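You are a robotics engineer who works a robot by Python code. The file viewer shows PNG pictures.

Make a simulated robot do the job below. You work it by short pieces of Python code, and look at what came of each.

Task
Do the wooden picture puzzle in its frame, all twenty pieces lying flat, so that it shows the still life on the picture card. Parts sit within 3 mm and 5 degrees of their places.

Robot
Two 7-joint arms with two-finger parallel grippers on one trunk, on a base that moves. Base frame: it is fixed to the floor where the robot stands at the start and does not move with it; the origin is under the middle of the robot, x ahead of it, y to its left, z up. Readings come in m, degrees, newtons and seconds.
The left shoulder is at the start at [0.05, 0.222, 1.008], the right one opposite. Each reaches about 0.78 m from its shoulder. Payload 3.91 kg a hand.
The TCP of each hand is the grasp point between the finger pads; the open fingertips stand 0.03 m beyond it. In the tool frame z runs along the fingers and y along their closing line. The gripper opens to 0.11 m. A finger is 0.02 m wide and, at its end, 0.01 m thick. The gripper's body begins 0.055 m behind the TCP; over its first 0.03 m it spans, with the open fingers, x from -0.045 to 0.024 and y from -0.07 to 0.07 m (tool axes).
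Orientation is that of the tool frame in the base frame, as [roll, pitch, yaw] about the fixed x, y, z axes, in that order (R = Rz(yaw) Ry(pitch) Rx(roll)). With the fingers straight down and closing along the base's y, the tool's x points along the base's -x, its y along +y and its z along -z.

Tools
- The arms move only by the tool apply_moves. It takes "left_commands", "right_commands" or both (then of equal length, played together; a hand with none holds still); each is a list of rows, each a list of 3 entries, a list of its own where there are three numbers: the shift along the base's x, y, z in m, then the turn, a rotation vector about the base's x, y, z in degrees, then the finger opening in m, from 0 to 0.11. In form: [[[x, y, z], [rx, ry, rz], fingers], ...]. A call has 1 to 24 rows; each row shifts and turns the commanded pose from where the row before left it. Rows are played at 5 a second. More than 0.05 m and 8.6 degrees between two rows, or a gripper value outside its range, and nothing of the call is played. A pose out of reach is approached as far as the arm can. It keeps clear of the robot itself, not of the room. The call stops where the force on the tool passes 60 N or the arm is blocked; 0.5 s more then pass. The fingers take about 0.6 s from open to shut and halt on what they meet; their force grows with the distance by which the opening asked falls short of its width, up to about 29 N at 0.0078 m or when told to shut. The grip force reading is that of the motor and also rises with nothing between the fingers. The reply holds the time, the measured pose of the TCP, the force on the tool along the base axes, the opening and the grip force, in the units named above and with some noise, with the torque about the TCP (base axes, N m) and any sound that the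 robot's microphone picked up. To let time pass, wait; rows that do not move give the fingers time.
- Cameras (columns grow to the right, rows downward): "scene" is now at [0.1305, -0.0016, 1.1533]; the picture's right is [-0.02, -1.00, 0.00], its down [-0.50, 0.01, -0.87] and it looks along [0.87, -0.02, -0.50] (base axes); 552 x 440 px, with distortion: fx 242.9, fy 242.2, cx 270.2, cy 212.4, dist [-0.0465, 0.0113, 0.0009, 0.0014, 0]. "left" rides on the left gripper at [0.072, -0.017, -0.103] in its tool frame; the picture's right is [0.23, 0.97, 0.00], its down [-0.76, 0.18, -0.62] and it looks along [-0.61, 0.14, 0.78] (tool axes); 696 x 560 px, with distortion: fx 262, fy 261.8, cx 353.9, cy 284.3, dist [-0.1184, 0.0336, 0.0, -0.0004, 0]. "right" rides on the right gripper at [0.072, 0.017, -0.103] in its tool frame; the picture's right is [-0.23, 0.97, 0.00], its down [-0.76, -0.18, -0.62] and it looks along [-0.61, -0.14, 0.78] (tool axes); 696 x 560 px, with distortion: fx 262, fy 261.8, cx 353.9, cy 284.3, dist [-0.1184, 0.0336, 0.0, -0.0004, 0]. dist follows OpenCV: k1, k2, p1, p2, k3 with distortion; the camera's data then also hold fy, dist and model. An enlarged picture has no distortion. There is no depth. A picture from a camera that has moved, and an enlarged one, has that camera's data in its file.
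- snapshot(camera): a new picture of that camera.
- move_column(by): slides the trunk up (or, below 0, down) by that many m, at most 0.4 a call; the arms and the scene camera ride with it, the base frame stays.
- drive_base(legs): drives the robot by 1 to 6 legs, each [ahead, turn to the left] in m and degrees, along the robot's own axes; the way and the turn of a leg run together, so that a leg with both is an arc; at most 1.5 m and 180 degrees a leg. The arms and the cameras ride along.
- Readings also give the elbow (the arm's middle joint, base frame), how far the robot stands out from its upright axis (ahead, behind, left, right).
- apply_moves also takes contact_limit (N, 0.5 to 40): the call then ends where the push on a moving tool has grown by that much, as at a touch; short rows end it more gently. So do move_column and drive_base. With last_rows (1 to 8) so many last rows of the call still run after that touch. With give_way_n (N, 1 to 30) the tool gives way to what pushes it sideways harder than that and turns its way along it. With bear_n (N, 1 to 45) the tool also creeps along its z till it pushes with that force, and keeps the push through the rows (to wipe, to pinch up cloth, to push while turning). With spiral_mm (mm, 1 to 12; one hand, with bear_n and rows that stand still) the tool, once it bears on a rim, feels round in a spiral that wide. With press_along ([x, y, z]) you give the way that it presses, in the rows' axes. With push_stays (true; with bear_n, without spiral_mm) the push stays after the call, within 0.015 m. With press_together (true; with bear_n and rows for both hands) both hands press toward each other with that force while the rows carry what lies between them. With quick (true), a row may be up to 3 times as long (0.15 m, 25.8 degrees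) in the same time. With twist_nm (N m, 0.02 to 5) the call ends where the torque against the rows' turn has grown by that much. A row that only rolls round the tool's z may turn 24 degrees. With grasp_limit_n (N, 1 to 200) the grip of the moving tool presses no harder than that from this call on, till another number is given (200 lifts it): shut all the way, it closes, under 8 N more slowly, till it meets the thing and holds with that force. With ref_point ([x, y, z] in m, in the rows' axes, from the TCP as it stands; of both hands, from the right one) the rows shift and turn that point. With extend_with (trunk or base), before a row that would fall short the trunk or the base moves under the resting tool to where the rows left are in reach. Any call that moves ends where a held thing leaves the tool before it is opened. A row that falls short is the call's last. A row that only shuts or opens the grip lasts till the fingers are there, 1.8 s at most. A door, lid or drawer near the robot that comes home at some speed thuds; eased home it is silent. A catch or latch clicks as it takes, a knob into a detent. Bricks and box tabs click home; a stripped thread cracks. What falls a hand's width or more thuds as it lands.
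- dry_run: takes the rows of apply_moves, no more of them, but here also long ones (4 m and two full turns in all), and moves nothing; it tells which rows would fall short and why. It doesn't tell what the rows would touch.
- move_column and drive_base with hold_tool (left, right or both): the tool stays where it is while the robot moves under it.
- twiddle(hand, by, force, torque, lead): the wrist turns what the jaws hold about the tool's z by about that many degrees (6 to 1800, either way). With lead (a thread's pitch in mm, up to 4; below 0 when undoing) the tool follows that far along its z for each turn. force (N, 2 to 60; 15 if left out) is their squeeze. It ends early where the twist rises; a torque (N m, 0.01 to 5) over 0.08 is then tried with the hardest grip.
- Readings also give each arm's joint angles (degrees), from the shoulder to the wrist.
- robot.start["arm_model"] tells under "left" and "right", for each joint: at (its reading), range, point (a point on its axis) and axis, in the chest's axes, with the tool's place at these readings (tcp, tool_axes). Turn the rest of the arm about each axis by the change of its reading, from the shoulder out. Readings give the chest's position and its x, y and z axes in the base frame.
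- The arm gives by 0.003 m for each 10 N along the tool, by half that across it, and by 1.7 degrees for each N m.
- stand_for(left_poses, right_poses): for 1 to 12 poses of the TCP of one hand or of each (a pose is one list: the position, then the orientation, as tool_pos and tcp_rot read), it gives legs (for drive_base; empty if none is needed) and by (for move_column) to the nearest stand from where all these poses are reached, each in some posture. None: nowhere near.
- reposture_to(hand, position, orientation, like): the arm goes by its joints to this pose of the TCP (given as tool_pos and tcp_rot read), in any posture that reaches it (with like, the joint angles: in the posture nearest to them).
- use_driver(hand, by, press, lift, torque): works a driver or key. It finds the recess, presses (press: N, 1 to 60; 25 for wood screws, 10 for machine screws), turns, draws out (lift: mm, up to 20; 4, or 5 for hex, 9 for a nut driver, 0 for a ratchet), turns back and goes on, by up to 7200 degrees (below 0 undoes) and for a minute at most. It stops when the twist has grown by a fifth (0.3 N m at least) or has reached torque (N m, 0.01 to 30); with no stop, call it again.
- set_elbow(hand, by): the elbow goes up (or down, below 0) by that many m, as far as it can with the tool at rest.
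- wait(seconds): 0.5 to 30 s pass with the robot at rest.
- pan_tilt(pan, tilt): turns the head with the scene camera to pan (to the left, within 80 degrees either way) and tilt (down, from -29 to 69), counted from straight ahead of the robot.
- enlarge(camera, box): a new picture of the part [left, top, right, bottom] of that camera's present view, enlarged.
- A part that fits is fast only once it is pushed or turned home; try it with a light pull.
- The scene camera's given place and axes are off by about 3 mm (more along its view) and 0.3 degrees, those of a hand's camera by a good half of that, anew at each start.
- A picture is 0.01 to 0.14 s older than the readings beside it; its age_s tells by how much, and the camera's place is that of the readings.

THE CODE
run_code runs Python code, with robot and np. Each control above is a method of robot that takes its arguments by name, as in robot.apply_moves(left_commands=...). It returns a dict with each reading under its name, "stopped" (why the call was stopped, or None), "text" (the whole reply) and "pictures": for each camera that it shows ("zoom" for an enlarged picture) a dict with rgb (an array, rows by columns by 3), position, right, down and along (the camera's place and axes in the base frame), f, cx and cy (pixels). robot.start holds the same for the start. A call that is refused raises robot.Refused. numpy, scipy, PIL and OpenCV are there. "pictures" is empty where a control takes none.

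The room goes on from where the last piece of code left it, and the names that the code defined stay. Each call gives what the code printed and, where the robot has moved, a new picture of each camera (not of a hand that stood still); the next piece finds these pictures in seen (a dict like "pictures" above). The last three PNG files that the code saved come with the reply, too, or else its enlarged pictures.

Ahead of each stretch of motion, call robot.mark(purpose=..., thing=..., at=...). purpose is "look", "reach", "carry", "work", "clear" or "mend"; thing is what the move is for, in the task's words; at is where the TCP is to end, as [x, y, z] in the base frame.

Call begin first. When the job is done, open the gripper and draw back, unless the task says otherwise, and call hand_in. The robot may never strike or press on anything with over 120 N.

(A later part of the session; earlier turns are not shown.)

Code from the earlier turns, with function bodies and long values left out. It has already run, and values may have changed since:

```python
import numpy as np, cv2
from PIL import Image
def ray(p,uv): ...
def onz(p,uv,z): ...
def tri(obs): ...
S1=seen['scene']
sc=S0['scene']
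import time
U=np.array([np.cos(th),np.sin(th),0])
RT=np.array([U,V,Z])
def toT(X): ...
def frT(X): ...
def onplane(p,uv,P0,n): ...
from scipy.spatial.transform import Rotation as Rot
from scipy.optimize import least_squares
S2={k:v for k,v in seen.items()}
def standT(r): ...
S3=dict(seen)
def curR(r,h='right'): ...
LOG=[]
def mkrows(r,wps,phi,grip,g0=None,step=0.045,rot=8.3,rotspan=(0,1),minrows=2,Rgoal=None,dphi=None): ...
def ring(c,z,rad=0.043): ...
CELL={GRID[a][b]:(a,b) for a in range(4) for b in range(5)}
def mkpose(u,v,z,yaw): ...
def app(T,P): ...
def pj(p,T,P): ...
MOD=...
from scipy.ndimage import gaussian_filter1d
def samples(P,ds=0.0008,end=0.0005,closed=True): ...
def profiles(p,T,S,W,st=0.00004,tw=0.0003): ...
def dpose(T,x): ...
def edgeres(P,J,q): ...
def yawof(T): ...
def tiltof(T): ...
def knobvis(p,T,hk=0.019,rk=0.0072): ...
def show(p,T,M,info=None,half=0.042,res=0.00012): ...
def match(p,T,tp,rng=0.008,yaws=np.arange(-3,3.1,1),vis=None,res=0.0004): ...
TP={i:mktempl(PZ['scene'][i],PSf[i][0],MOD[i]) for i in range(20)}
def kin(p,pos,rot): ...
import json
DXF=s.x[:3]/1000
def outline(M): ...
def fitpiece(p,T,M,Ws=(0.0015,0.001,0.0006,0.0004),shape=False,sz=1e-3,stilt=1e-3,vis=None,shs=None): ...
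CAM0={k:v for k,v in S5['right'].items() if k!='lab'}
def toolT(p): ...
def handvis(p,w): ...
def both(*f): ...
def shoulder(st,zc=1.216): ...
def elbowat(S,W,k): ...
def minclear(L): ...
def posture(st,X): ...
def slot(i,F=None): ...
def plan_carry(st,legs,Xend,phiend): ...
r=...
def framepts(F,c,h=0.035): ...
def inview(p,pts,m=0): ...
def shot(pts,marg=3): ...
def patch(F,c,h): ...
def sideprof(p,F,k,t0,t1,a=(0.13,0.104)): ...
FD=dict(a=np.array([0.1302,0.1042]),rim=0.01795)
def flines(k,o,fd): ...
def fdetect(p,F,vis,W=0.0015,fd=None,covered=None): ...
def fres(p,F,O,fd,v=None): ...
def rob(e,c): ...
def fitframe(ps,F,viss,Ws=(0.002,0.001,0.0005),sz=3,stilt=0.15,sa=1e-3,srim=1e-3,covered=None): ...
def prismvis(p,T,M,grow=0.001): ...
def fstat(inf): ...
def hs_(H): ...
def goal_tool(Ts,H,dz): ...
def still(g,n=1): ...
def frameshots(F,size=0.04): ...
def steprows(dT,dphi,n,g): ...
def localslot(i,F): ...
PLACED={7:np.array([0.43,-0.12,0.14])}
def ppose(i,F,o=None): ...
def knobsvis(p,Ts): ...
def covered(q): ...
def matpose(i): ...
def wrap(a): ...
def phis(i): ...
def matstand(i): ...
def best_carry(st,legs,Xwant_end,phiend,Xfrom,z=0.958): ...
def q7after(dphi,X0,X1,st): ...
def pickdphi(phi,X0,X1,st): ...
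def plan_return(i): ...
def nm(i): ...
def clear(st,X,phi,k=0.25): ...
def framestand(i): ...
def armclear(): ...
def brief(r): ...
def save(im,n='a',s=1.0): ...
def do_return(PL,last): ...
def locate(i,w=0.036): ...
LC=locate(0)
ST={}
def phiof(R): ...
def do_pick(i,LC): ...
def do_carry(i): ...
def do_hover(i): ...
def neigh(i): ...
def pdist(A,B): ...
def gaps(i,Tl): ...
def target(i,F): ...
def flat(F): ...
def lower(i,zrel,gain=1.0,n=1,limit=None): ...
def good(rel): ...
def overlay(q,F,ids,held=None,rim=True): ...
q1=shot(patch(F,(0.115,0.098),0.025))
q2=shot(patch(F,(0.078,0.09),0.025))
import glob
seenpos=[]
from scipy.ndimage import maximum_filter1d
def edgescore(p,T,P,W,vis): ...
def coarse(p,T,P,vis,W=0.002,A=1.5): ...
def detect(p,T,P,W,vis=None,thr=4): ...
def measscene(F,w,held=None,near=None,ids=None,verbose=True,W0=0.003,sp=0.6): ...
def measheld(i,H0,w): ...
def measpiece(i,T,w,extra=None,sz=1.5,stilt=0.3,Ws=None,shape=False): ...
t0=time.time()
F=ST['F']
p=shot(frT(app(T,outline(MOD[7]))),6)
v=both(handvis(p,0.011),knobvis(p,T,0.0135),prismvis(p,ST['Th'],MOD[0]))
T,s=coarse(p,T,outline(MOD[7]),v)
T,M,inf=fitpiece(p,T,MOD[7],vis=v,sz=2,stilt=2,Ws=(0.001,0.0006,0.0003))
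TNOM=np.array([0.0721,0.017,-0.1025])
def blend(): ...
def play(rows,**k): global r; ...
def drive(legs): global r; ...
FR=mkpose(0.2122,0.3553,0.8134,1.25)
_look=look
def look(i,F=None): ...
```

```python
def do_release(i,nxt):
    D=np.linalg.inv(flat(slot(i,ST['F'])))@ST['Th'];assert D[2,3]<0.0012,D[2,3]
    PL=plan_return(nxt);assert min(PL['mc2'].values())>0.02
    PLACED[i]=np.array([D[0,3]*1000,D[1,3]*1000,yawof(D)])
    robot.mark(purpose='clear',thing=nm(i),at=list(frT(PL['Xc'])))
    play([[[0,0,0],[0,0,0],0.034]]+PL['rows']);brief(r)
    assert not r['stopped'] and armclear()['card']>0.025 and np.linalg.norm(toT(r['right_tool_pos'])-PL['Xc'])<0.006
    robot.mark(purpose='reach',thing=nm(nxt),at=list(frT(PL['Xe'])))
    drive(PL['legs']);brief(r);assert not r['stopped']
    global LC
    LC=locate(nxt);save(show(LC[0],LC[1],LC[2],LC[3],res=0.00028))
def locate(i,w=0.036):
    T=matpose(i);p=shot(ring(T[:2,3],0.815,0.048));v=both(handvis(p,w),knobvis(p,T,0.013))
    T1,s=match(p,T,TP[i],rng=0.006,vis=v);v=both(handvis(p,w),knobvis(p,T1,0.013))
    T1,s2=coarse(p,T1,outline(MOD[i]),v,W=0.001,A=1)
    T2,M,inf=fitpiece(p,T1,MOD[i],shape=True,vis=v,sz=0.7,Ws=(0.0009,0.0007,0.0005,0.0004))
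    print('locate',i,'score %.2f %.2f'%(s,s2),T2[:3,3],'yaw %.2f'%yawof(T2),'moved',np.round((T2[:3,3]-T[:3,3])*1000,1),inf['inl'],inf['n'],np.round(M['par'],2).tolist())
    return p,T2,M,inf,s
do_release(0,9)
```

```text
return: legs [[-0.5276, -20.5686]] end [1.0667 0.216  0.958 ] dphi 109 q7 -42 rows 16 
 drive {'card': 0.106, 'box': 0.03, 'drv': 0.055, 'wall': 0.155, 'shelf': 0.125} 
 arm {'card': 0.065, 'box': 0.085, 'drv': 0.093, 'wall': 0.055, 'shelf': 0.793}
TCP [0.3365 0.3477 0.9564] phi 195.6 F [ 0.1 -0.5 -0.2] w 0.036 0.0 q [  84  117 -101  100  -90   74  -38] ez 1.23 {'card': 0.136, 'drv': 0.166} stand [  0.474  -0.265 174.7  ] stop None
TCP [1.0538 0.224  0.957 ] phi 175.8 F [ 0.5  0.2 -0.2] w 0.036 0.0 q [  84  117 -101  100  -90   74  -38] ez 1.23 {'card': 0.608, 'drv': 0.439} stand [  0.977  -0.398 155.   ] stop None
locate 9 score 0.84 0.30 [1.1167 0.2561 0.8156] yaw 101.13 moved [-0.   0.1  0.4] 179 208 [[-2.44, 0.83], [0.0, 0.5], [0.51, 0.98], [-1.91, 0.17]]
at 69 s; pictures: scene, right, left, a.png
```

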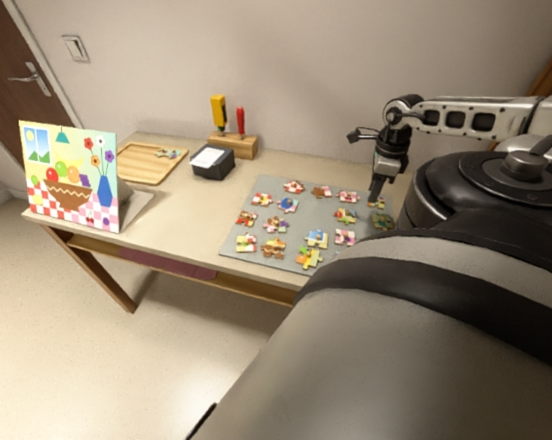

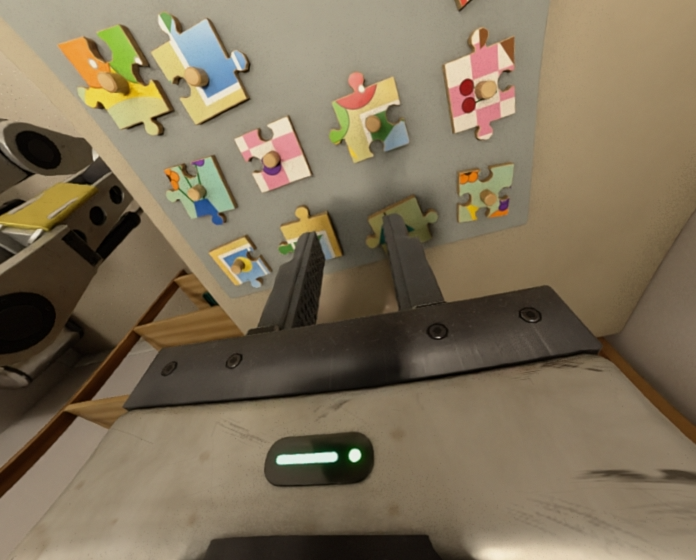

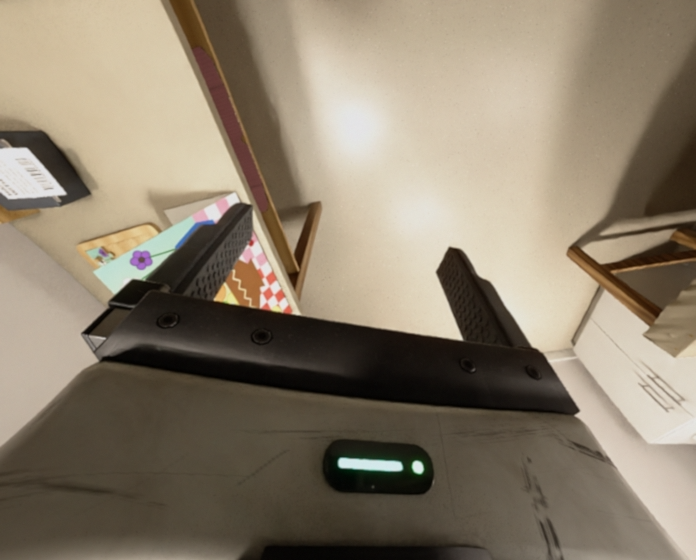

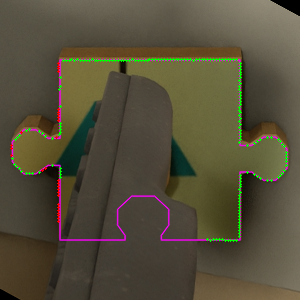

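```python
def do_hover(i,hz=0.0108):
    p,T,inf,H=measheld(i,ST['H'],r['right_gripper_width']);print(' held',hs_(H),inf['inl'],inf['n']);assert inf['inl']>40;ST['H']=H
    Xg,phig=goal_tool(target(i,FR),H,hz);st=standT(r)
    rows,X,Rs=mkrows(r,[Xg+[0,0,0.09],Xg],phig,0.0,step=0.03)
    mc=minclear([clear(st,x,phig) for x in X]);assert min(mc.values())>0.02 and posture(st,Xg)[0]<0.562,(mc,posture(st,Xg))
    low=X[:,2]<Xg[2]+0.012;assert np.linalg.norm(X[low][:,:2]-Xg[:2],axis=1).max()<0.003
    play(rows+still(0.0,2));brief(r);assert not r['stopped']
    return look(i)
do_pick(9,LC);do_carry(9);rel=do_hover(9)
```

```text
TCP [1.1179 0.2575 0.8484] phi 175.7 F [-0.8  0.5 -0.1] w 0.0301 0.1 q [  87  110 -126   79  -80   52  -55] ez 1.21 {'card': 0.66, 'drv': 0.466} stand [  0.977  -0.398 155.   ] stop None
 before closing pos [ 0.89 -0.73 33.34] yaw 74.59 tilt [0.08 0.08] 179 180
 held pos [ 1.22 -0.05 34.21] yaw 74.60 tilt [0.15 0.25] 196 199 0.0107
carry: legs [[0.5575, 21.6354]] end [0.2602 0.3521 0.958 ] dphi -121 q7 83 rows 18 0.03 0.132
TCP [1.0363 0.2394 0.9557] phi 54.6 F [-0.8  0.2  0.8] w 0.0107 13.1 q [  82  112 -100   96  -89   73   84] ez 1.23 {'card': 0.593, 'drv': 0.417} stand [  0.977  -0.398 155.   ] stop None
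TCP [0.257  0.3517 0.9554] phi 75.8 F [ 0.2 -0.4 -0.3] w 0.0107 12.7 q [  82  112 -100   96  -89   73   84] ez 1.23 {'card': 0.122, 'drv': 0.198} stand [  0.433  -0.264 176.8  ] stop None
 held pos [ 1.18 -0.02 34.42] yaw 74.58 tilt [0.02 0.18] 202 205
TCP [0.2109 0.4321 0.8585] phi 75.8 F [ 0.6  1.1 -0.3] w 0.0107 12.6 q [  72   87 -113   57  -66   56   64] ez 1.20 {'card': 0.094, 'drv': 0.179} stand [  0.432  -0.264 176.8  ] stop None
 frame [0.2132 0.3553 0.8129] yaw 1.29 tilt [ 0.12 -0.02] rim 701/703 7:[ 0.35 -0.11  0.19] 256 s0.18 | 0:[-0.07 -0.5  -0.01] 230 s0.23
 held 193 205 rel target pos [-0.3   0.27 11.19] yaw -0.05 tilt [ 0.22 -0.25] gaps {0: 0.19, 'wall y': 0.59}
   abs pos [-0.34 -0.02 11.19] yaw -0.06 tilt [ 0.22 -0.25]
at 81 s; pictures: scene, right, left, a.png
```

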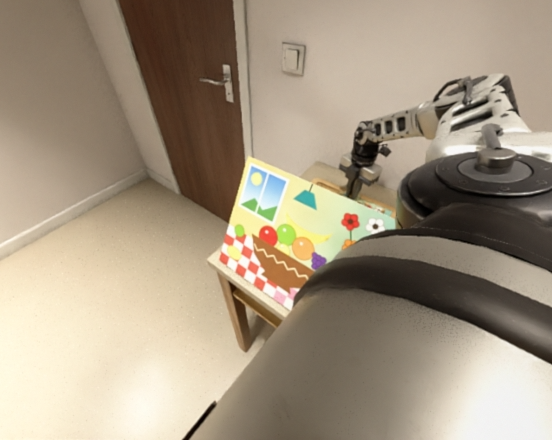

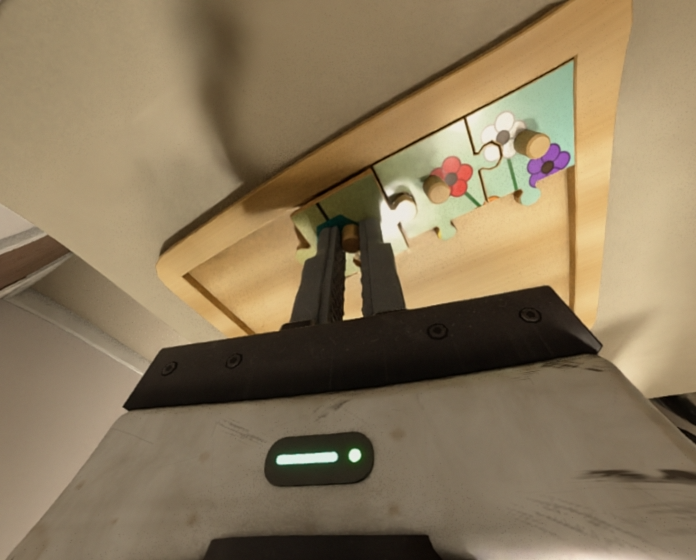

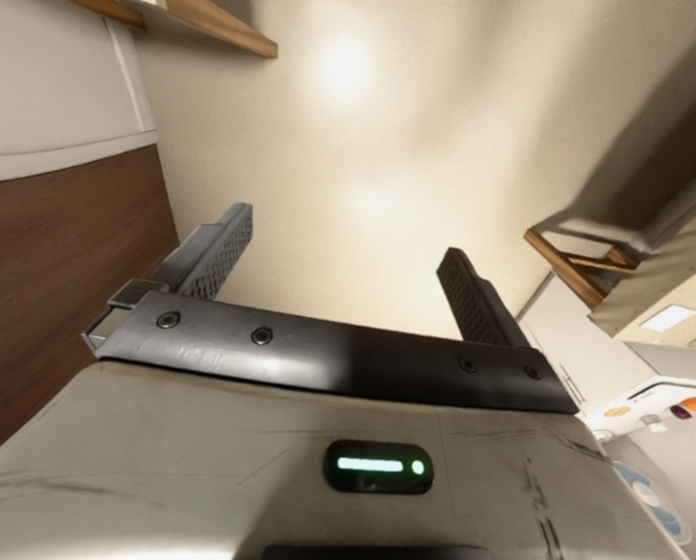

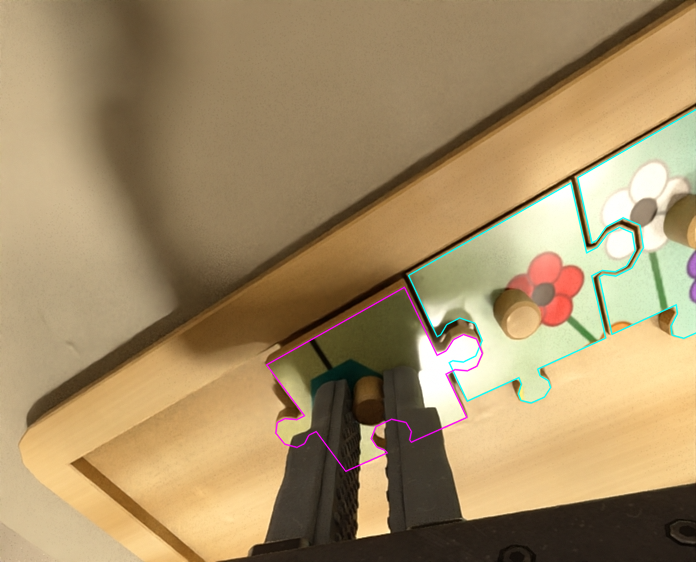

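```python
def seated(rel): return rel[2,3]<0.0009 and np.hypot(rel[0,3],rel[1,3])<0.0012 and np.abs(tiltof(rel)).max()<1.5
def finish(i,nxt,gain=0.8):
    global rel
    rel=lower(i,-0.0003,gain=gain,n=5,limit=8)
    if seated(rel):
        import shutil;im=np.array(Image.open('a.png'));save(im,'b',0.7)
        if nxt is not None: do_release(i,nxt)
    else: print('NOT SEATED')
finish(9,12)
```

```text
cmd [  0.24  -0.21 -11.49] 0.04
TCP [0.2107 0.4318 0.8469] phi 75.8 F [-0.1  0.4  0.1] w 0.0107 11.9 q [  70   85 -114   55  -63   54   62] ez 1.20 {'card': 0.091, 'drv': 0.178} stand [  0.432  -0.264 176.8  ] stop None
 frame [0.2116 0.3547 0.8123] yaw 1.26 tilt [ 0.11 -0.07] rim 689/702 7:[ 0.36 -0.1   0.19] 254 s0.18 | 0:[ 0.52 -0.24 -0.39] 261 s0.23
 held 193 199 rel target pos [0.8  0.31 0.13] yaw -0.23 tilt [-0.24 -0.04] gaps {0: 0.11, 'wall y': 0.15}
   abs pos [1.11 0.3  0.13] yaw -0.34 tilt [-0.24 -0.04]
return: legs [[-0.4599, -18.1065]] end [0.9143 0.2168 0.958 ] dphi -42 q7 129 rows 7 
 drive {'card': 0.046, 'box': 0.03, 'drv': 0.113, 'wall': 0.214, 'shelf': 0.241} 
 arm {'card': 0.046, 'box': 0.136, 'drv': 0.143, 'wall': 0.062, 'shelf': 0.829}
TCP [0.2864 0.2963 0.9583] phi 34.3 F [-1.2 -0.  -0.3] w 0.0359 0.2 q [  80  121 -100  112  -92   71  134] ez 1.24 {'card': 0.116, 'drv': 0.22} stand [  0.432  -0.264 176.8  ] stop None
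TCP [0.9014 0.2241 0.9576] phi 17.3 F [-0.1  0.6 -0.1] w 0.0359 0.1 q [  80  120 -100  112  -92   71  133] ez 1.24 {'card': 0.459, 'drv': 0.326} stand [  0.883  -0.359 159.8  ] stop None
locate 12 score 0.84 0.24 [0.9397 0.137  0.8148] yaw -87.72 moved [ 0.3  0.3 -0.7] 262 278 [[-0.45, 0.73], [0.0, 0.5], [-2.21, 0.47], [2.27, -0.04]]
at 88 s; pictures: scene, right, left, b.png, a.png
```

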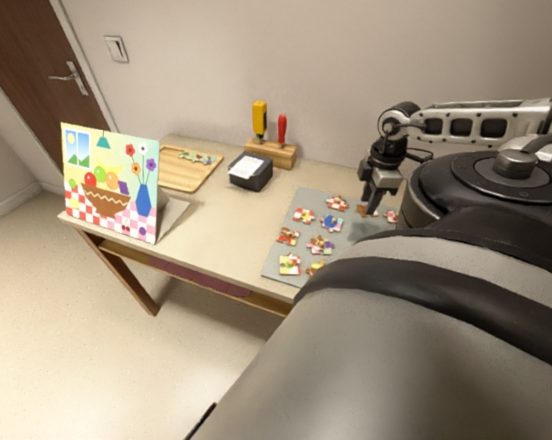

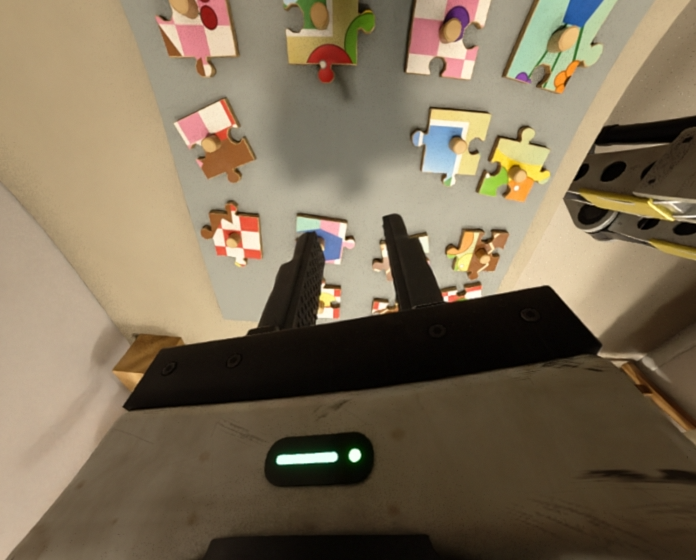

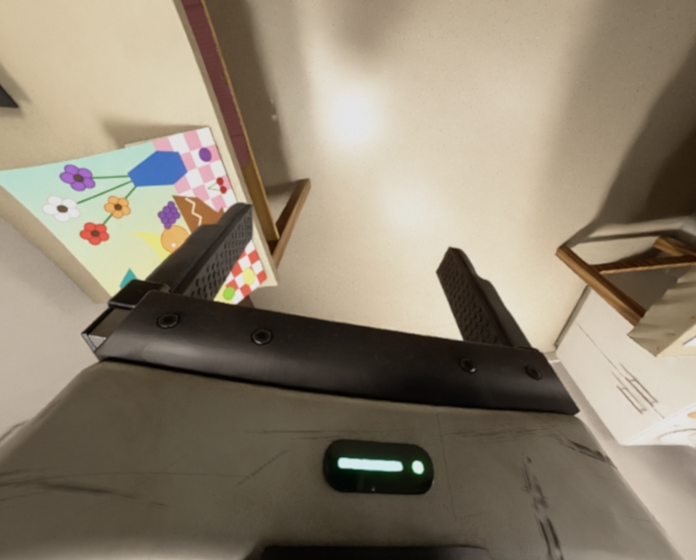

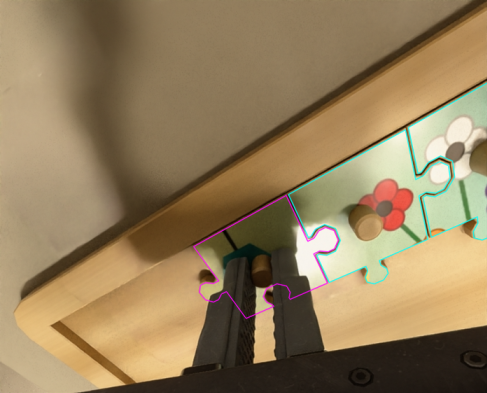

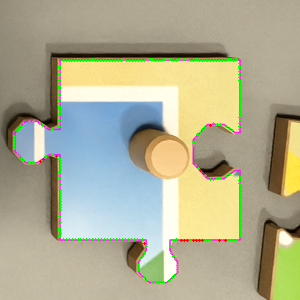

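```python
do_pick(12,LC);do_carry(12);rel=do_hover(12)
```

```text
TCP [0.9402 0.1363 0.8488] phi 17.3 F [-0.2  0.7  0.1] w 0.0297 0.0 q [  81  122 -128  120 -113   48  148] ez 1.24 {'card': 0.485, 'drv': 0.402} stand [  0.883  -0.359 159.8  ] stop None
 before closing pos [ 0.88 -0.34 33.51] yaw 104.93 tilt [-0.04 -0.01] 182 182
 held pos [ 0.45  0.02 33.4 ] yaw 105.04 tilt [ 0.35 -0.29] 167 168 0.0109
carry: legs [[0.4956, 17.8048]] end [0.2086 0.3317 0.958 ] dphi 71 q7 65 rows 11 0.03 0.212
TCP [0.884  0.2659 0.9559] phi 88.2 F [-0.3  0.3 -0.6] w 0.0109 12.6 q [ 76 113 -95 101 -88  71  58] ez 1.24 {'card': 0.449, 'drv': 0.286} stand [  0.883  -0.359 159.8  ] stop None
TCP [0.2044 0.3384 0.9565] phi 106.2 F [ 0.4  0.7 -1. ] w 0.0109 12.7 q [ 76 113 -95 101 -88  71  58] ez 1.24 {'card': 0.119, 'drv': 0.225} stand [  0.394  -0.257 177.1  ] stop None
 held pos [ 0.44 -0.02 33.48] yaw 105.04 tilt [ 0.38 -0.16] 160 163
TCP [0.1587 0.4327 0.8561] phi 106.3 F [-0.3  1.1 -0.5] w 0.0109 12.5 q [  67   88 -106   59  -68   56   35] ez 1.20 {'card': 0.091, 'drv': 0.211} stand [  0.394  -0.257 177.1  ] stop None
 frame [0.2123 0.3549 0.8126] yaw 1.30 tilt [ 0.1  -0.07] rim 463/511 0:[ 0.61 -0.25 -0.37] 260 s0.25 | 9:[ 1.21  0.34 -0.41] 208 s0.30
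 held 165 167 rel target pos [-0.66  1.17  9.82] yaw 0.07 tilt [-0.23  0.31] gaps {9: -0.67, 'wall y': -0.75}
   abs pos [0.06 1.32 9.82] yaw -0.05 tilt [-0.23  0.31]
at 99 s; pictures: scene, right, left, a.png
```

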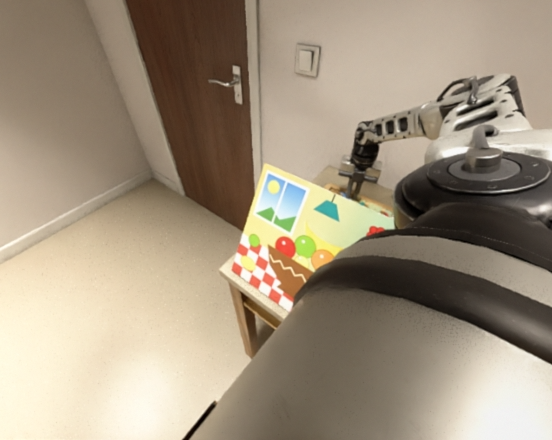

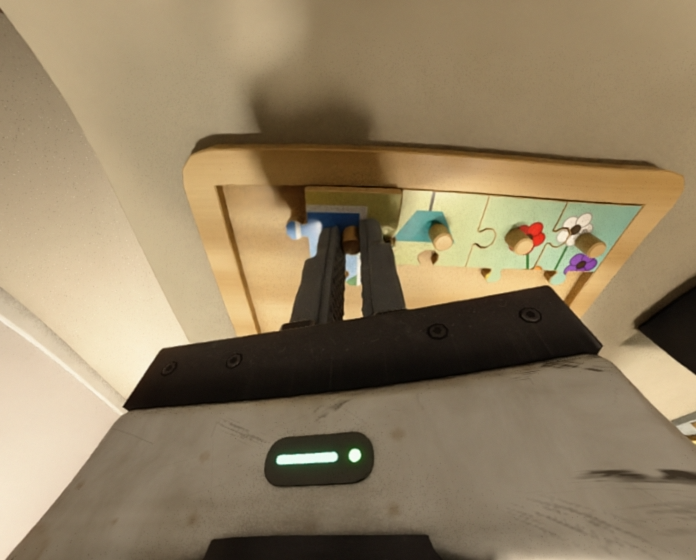

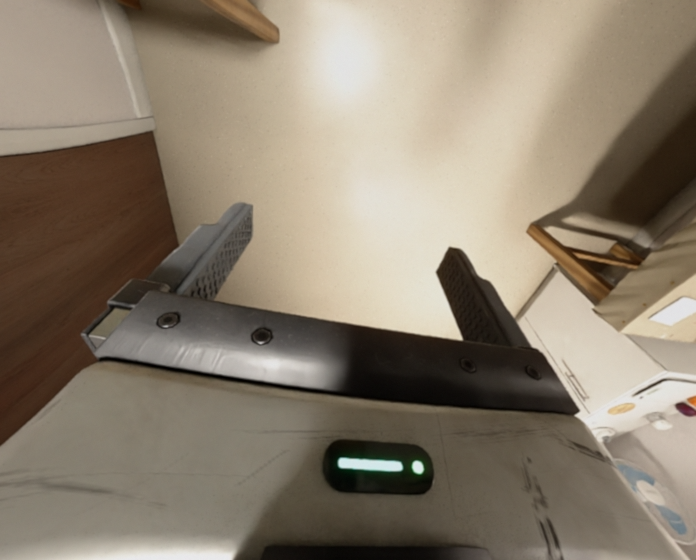

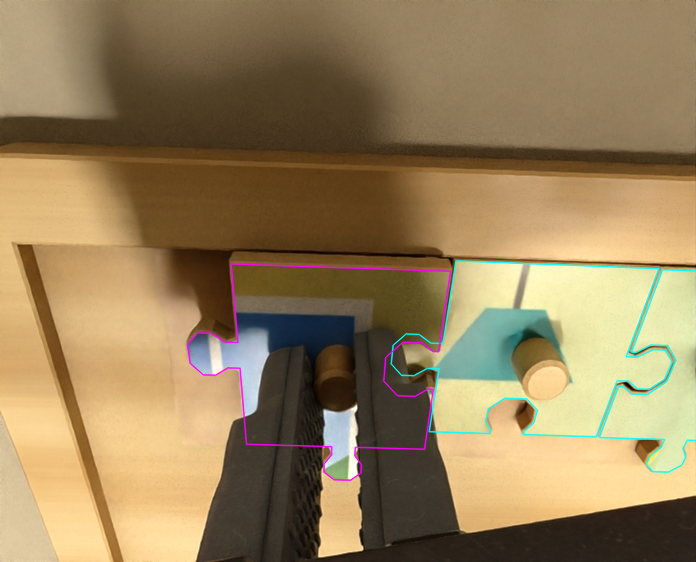

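```python
def lower(i,zrel,gain=1.0,n=1,limit=None):
    Tt,Th=ST['Tt'],ST['Th'];d=Tt[:3,3]-Th[:3,3];dphi=wrap(yawof(Tt)-yawof(Th));dz=d[2]+zrel
    first=-np.clip(-d[2]-0.0092,0,0.003) if n>1 else dz
    rows=steprows([d[0]*gain,d[1]*gain,first],dphi*gain,1,0.0)+(steprows([0,0,dz-first],0,n-1,0.0) if n>1 else [])
    print('cmd',np.round(np.r_[d[:2]*gain,dz]*1000,2),'%.2f'%(dphi*gain))
    play(rows+still(0.0,2),**({'contact_limit':limit} if limit else {}));brief(r)
    return look(i)
finish(12,19)
```

```text
cmd [  0.54  -0.93 -10.12] -0.06
TCP [0.1593 0.4295 0.8469] phi 106.3 F [-0.2 -0.7 -0.2] w 0.0109 12.9 q [  66   87 -107   58  -66   55   35] ez 1.20 {'card': 0.089, 'drv': 0.21} stand [  0.394  -0.257 177.1  ] stop None
 frame [0.2128 0.3538 0.8121] yaw 1.31 tilt [ 0.08 -0.08] rim 483/510 0:[ 0.53 -0.26 -0.38] 246 s0.26 | 9:[ 0.8 -0.1  0.5] 221 s0.28
 held 162 163 rel target pos [-0.18 -0.39  1.19] yaw -0.14 tilt [-0.54  0.24] gaps {9: 0.28, 'wall y': 1.21}
   abs pos [ 0.29 -0.61  1.19] yaw 0.00 tilt [-0.54  0.24]
NOT SEATED
at 101 s; pictures: scene, right, a.png
```

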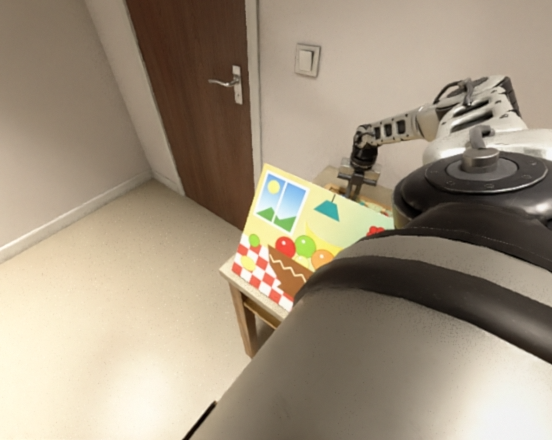

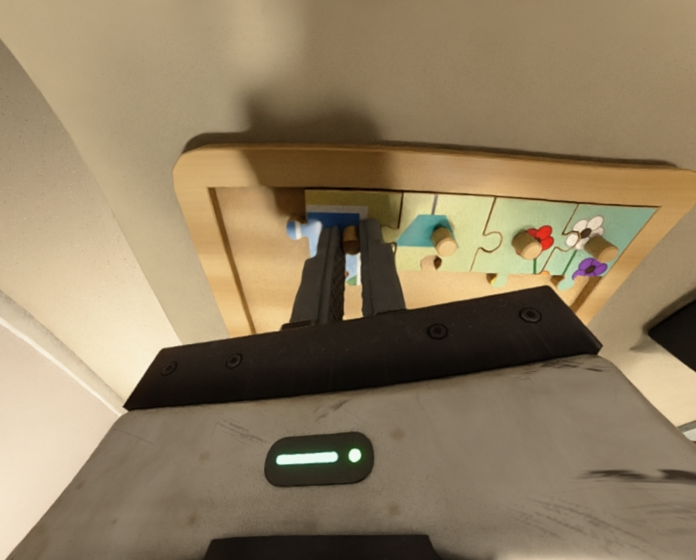

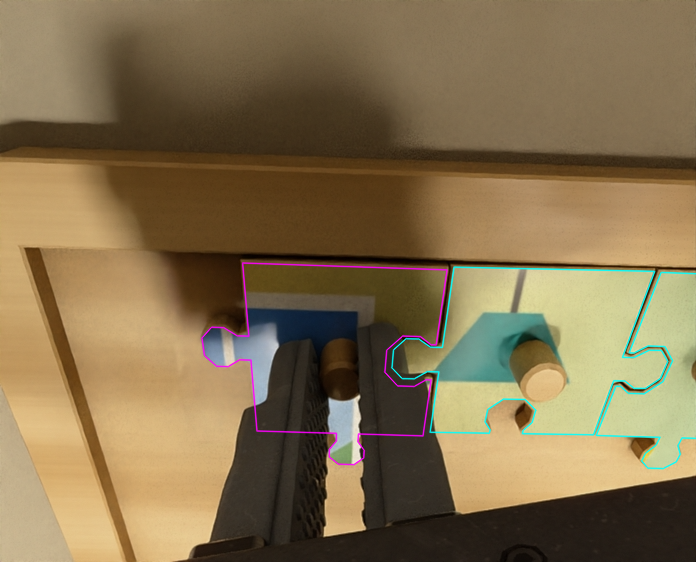

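```python
def do_release(i,nxt):
    D=np.linalg.inv(flat(slot(i,ST['F'])))@ST['Th'];assert D[2,3]<0.0022,D[2,3]
    PL=plan_return(nxt);assert min(PL['mc2'].values())>0.02
    PLACED[i]=np.array([D[0,3]*1000,D[1,3]*1000,yawof(D)])
    if D[2,3]>0.0006:
        play(steprows([0,0,-D[2,3]-0.0003],0,1,0.0),contact_limit=8);PL=plan_return(nxt)
    robot.mark(purpose='clear',thing=nm(i),at=list(frT(PL['Xc'])))
    play([[[0,0,0],[0,0,0],0.034]]+PL['rows']);brief(r)
    assert not r['stopped'] and armclear()['card']>0.025 and np.linalg.norm(toT(r['right_tool_pos'])-PL['Xc'])<0.006
    robot.mark(purpose='reach',thing=nm(nxt),at=list(frT(PL['Xe'])))
    drive(PL['legs']);brief(r);assert not r['stopped']
    global LC
    LC=locate(nxt);save(show(LC[0],LC[1],LC[2],LC[3],res=0.00028))
def seated(rel): return rel[2,3]<0.0016 and np.hypot(rel[0,3],rel[1,3])<0.0013 and np.abs(tiltof(rel)).max()<1.5
def finish(i,nxt,gain=0.8):
    global rel
    rel=lower(i,-0.001,gain=gain,n=5,limit=8)
    if seated(rel):
        im=np.array(Image.open('a.png'));save(im,'b',0.7)
        if nxt is not None: do_release(i,nxt)
    else: print('NOT SEATED')
FR=mkpose(0.2123,0.3549,0.8128,1.28)
do_release(12,19)
```

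```text
return: legs [[-0.631, -23.593]] end [1.1027 0.1525 0.958 ] dphi 85 q7 -30 rows 13 
 drive {'card': 0.064, 'box': 0.03, 'drv': 0.1, 'wall': 0.199, 'shelf': 0.076} 
 arm {'card': 0.058, 'box': 0.158, 'drv': 0.183, 'wall': 0.055, 'shelf': 0.858}
return: legs [[-0.631, -23.593]] end [1.1027 0.1525 0.958 ] dphi 85 q7 -30 rows 13 
 drive {'card': 0.064, 'box': 0.03, 'drv': 0.1, 'wall': 0.199, 'shelf': 0.076} 
 arm {'card': 0.058, 'box': 0.158, 'drv': 0.183, 'wall': 0.054, 'shelf': 0.858}
TCP [0.2587 0.303  0.9567] phi 191.8 F [-1.  -0.7 -0.4] w 0.0358 0.1 q [ 73 125 -97 114 -90  67 -26] ez 1.26 {'card': 0.121, 'drv': 0.231} stand [  0.394  -0.257 177.1  ] stop None
TCP [1.1026 0.1544 0.9567] phi 168.3 F [ 0.8 -0.4  0.2] w 0.0358 0.1 q [ 73 125 -97 114 -90  67 -26] ez 1.26 {'card': 0.654, 'drv': 0.518} stand [  0.999  -0.409 154.1  ] stop None
locate 19 score 0.92 0.19 [1.1016 0.0739 0.8146] yaw 94.33 moved [-1.2  1.4 -0.6] 247 249 [[2.21, 0.38], [0.0, 0.5], [0.0, 0.5], [-0.11, 0.61]]
at 108 s; pictures: scene, right, left, a.png
```

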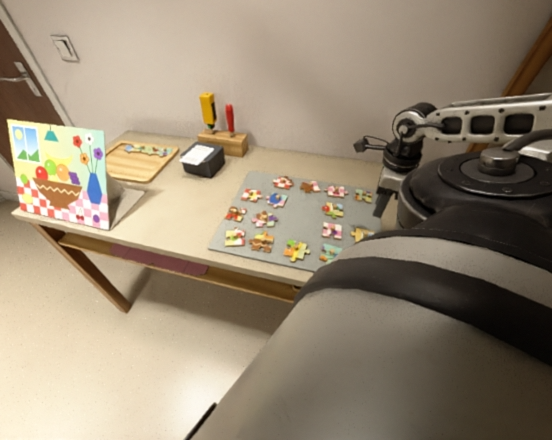

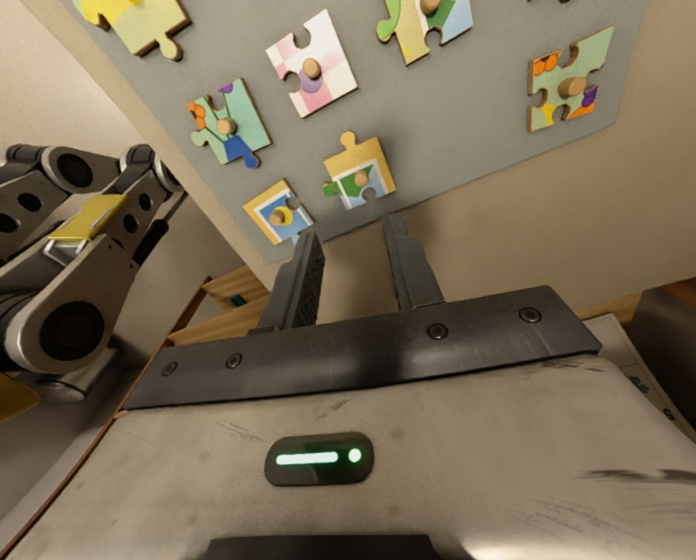

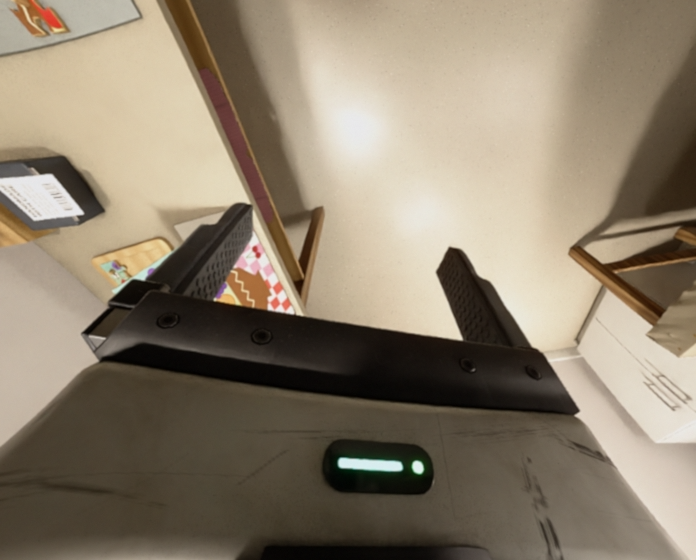

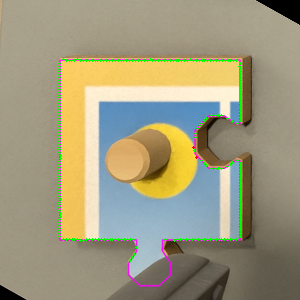

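```python
st=standT(r);S=shoulder(st);print('elbow now',toT(r['right_elbow']))
for X in (toT(r['right_tool_pos']),[1.1016,0.074,0.94],[1.1016,0.074,0.848]):
    print([elbowat(S,np.array(X)+[0,0,.19],k) for k in (0.3,0.55)],posture(st,X))
# shelf front: post and board edge seen in two earlier scene pictures
print(toT(onplane(S3['scene'],[(402,128),(437,44),(552,122),(500,252)],frT([1.42,0,0]),U)))
print(toT(onz(S2['scene'],[(261,205)],0.0)),toT(tri([(S1,(260,189)),(S2['scene'],(261,205)),(sc,(450,244))])[0]))
print(toT(tri([(S1,(258,62)),(S2['scene'],(257,90)),(sc,(508,108))])[0]))
save(np.zeros((8,8,3),np.uint8))
```

```text
elbow now [ 1.2972 -0.0252  1.2603]
[array([ 1.3011, -0.036 ,  1.2506]), array([ 1.2751, -0.0204,  1.3083])] (np.float64(0.3521344145826699), np.float64(-72.65876814422498))
[array([ 1.3232, -0.0798,  1.2468]), array([ 1.2968, -0.0545,  1.3084])] (np.float64(0.2794380291463008), np.float64(-75.02611602782835))
[array([ 1.3152, -0.0607,  1.1885]), array([ 1.293 , -0.0215,  1.2397])] (np.float64(0.3199587663014858), np.float64(-75.02611602782835))
[[1.42   0.5077 0.8015]
 [1.42   0.5346 1.0606]
 [1.42   0.1574 1.0659]
 [1.42   0.0116 0.8059]]
[[ 1.4775 -0.8337  0.    ]] [ 1.5903 -0.8945 -0.0877]
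[ 1.7728 -0.9885  1.013 ]
at 108 s; pictures: a.png
```

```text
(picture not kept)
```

```python
do_pick(19,LC);do_carry(19);rel=do_hover(19)
```

```text
TCP [1.1007 0.0739 0.8464] phi 168.3 F [-1.5 -0.2  0.1] w 0.0311 0.0 q [  73  119 -122  122 -112   46   -6] ez 1.24 {'card': 0.649, 'drv': 0.558} stand [  0.999  -0.408 154.1  ] stop None
 before closing pos [-2.4  -0.16 31.4 ] yaw 74.05 tilt [-0.32  0.33] 151 159
 held pos [-2.48 -0.01 31.44] yaw 74.10 tilt [-0.35  0.15] 150 150 0.0109
carry: legs [[0.6713, 26.0885]] end [0.1572 0.333  0.958 ] dphi -119 q7 96 rows 18 0.03 0.06
TCP [1.0869 0.2093 0.9607] phi 49.5 F [-0.2  0.   0.2] w 0.0108 13.9 q [ 78 117 -96 101 -88  72  88] ez 1.24 {'card': 0.64, 'drv': 0.475} stand [  0.999  -0.408 154.1  ] stop None
TCP [0.1514 0.3293 0.9607] phi 75.8 F [ 0.2 -1.  -0.3] w 0.0108 14.6 q [ 78 117 -96 101 -88  72  88] ez 1.24 {'card': 0.114, 'drv': 0.252} stand [  0.35   -0.262 180.3  ] stop None
 held pos [-2.59 -0.   31.7 ] yaw 74.01 tilt [-0.12 -0.08] 163 166
TCP [0.1065 0.434  0.855 ] phi 75.2 F [0.3 0.4 0.6] w 0.0108 14.7 q [  70   89 -112   54  -62   56   62] ez 1.20 {'card': 0.087, 'drv': 0.258} stand [  0.35   -0.262 180.3  ] stop None
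 frame [0.2116 0.3547 0.8124] yaw 1.16 tilt [ 0.   -0.17] rim 220/221 9:[ 1.07 -0.11  0.44] 284 s0.28 | 12:[ 1.21 -0.   -0.05] 251 s0.28
 held 159 166 rel target pos [-0.83  0.9  10.68] yaw 0.01 tilt [-0.16 -0.29] gaps {12: -0.84, 'wall x': 0.48, 'wall y': -0.35}
   abs pos [-0.12  0.91 10.68] yaw -0.01 tilt [-0.16 -0.29]
at 122 s; pictures: scene, right, left, a.png
```

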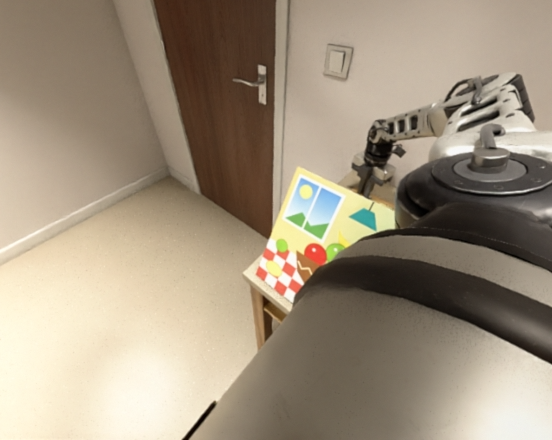

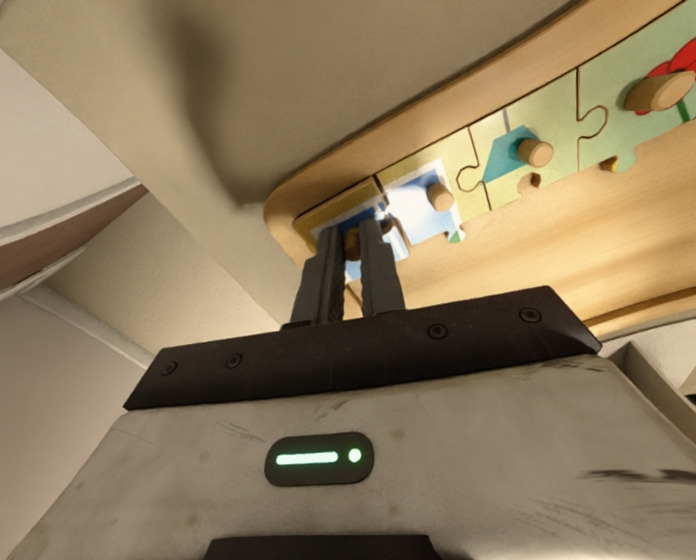

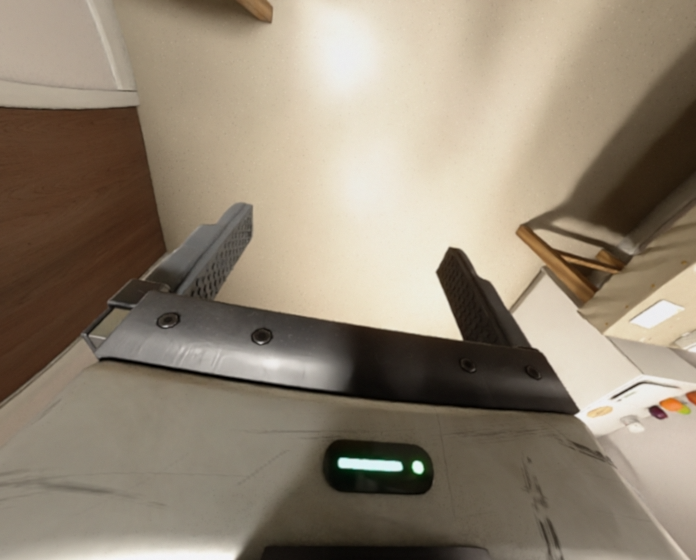

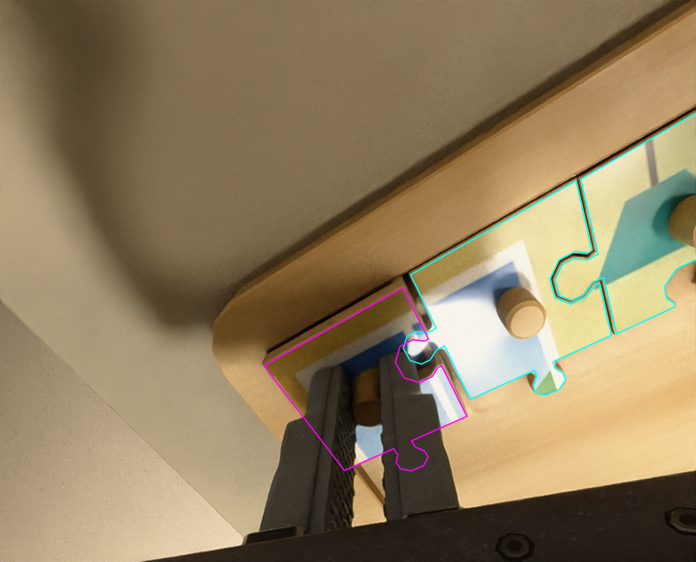

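```python
def target(i,F):
    I=np.eye(4);L=[np.zeros(3)];Wt=[0.35]
    for j in neigh(i):
        o=PLACED[j];dv=(slot(i,I)[:2,3]-slot(j,I)[:2,3])*1000*0.6
        L.append(np.r_[o[:2]+np.radians(o[2])*np.array([-dv[1],dv[0]]),o[2]*0.5]);Wt.append(1)
    o=np.average(L,0,Wt);a,b=CELL[i]
    if b==4: o[0]=min(o[0],0.15)
    if b==0: o[0]=max(o[0],-0.15)
    if a==0: o[1]=min(o[1],0.15)
    if a==3: o[1]=max(o[1],-0.15)
    S=ppose(i,F,o);return mkpose(*S[:3,3],yawof(S))
ST['Tt']=target(19,ST['F'])
finish(19,18)
```

```text
cmd [  0.83  -0.7  -11.68] -0.01
TCP [0.1071 0.4311 0.8447] phi 75.2 F [-1.2 -0.6  2.5] w 0.0108 14.7 q [  68   88 -114   53  -59   54   61] ez 1.19 {'card': 0.085, 'drv': 0.262} stand [  0.35   -0.262 180.3  ] stop None
 frame [0.2123 0.3532 0.8129] yaw 1.14 tilt [ 0.01 -0.12] rim 256/260 9:[ 0.79 -0.13  0.44] 289 s0.29 | 12:[ 0.46 -0.27  0.59] 259 s0.29
 held 162 162 rel target pos [-0.63  0.01  0.25] yaw -0.23 tilt [ 0.11 -0.28] gaps {12: 0.12, 'wall x': 0.3, 'wall y': 1.03}
   abs pos [-0.29 -0.43  0.25] yaw -0.01 tilt [ 0.11 -0.28]
return: legs [[-0.6628, -26.673]] end [1.0398 0.1819 0.958 ] dphi 109 q7 -16 rows 16 
 drive {'card': 0.05, 'box': 0.03, 'drv': 0.108, 'wall': 0.208, 'shelf': 0.12} 
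 arm {'card': 0.05, 'box': 0.253, 'drv': 0.237, 'wall': 0.063, 'shelf': 0.977}
TCP [0.1286 0.2896 0.9556] phi 184.2 F [ 0.2  0.6 -0.5] w 0.0358 0.0 q [ 79 115 -96 108 -91  73 -11] ez 1.23 {'card': 0.11, 'drv': 0.258} stand [  0.35   -0.262 180.3  ] stop None
TCP [1.0398 0.1839 0.9559] phi 157.2 F [-0.3  0.1 -1. ] w 0.0358 0.1 q [ 79 115 -96 108 -91  73 -11] ez 1.23 {'card': 0.592, 'drv': 0.451} stand [  0.988  -0.41  153.8  ] stop None
locate 18 score 0.91 0.16 [1.0159 0.0829 0.8149] yaw 83.39 moved [ 1.1  1.  -0.8] 280 284 [[0.0, 0.5], [1.12, 0.95], [-0.96, 0.32], [1.55, 0.7]]
at 131 s; pictures: scene, right, left, b.png, a.png
```

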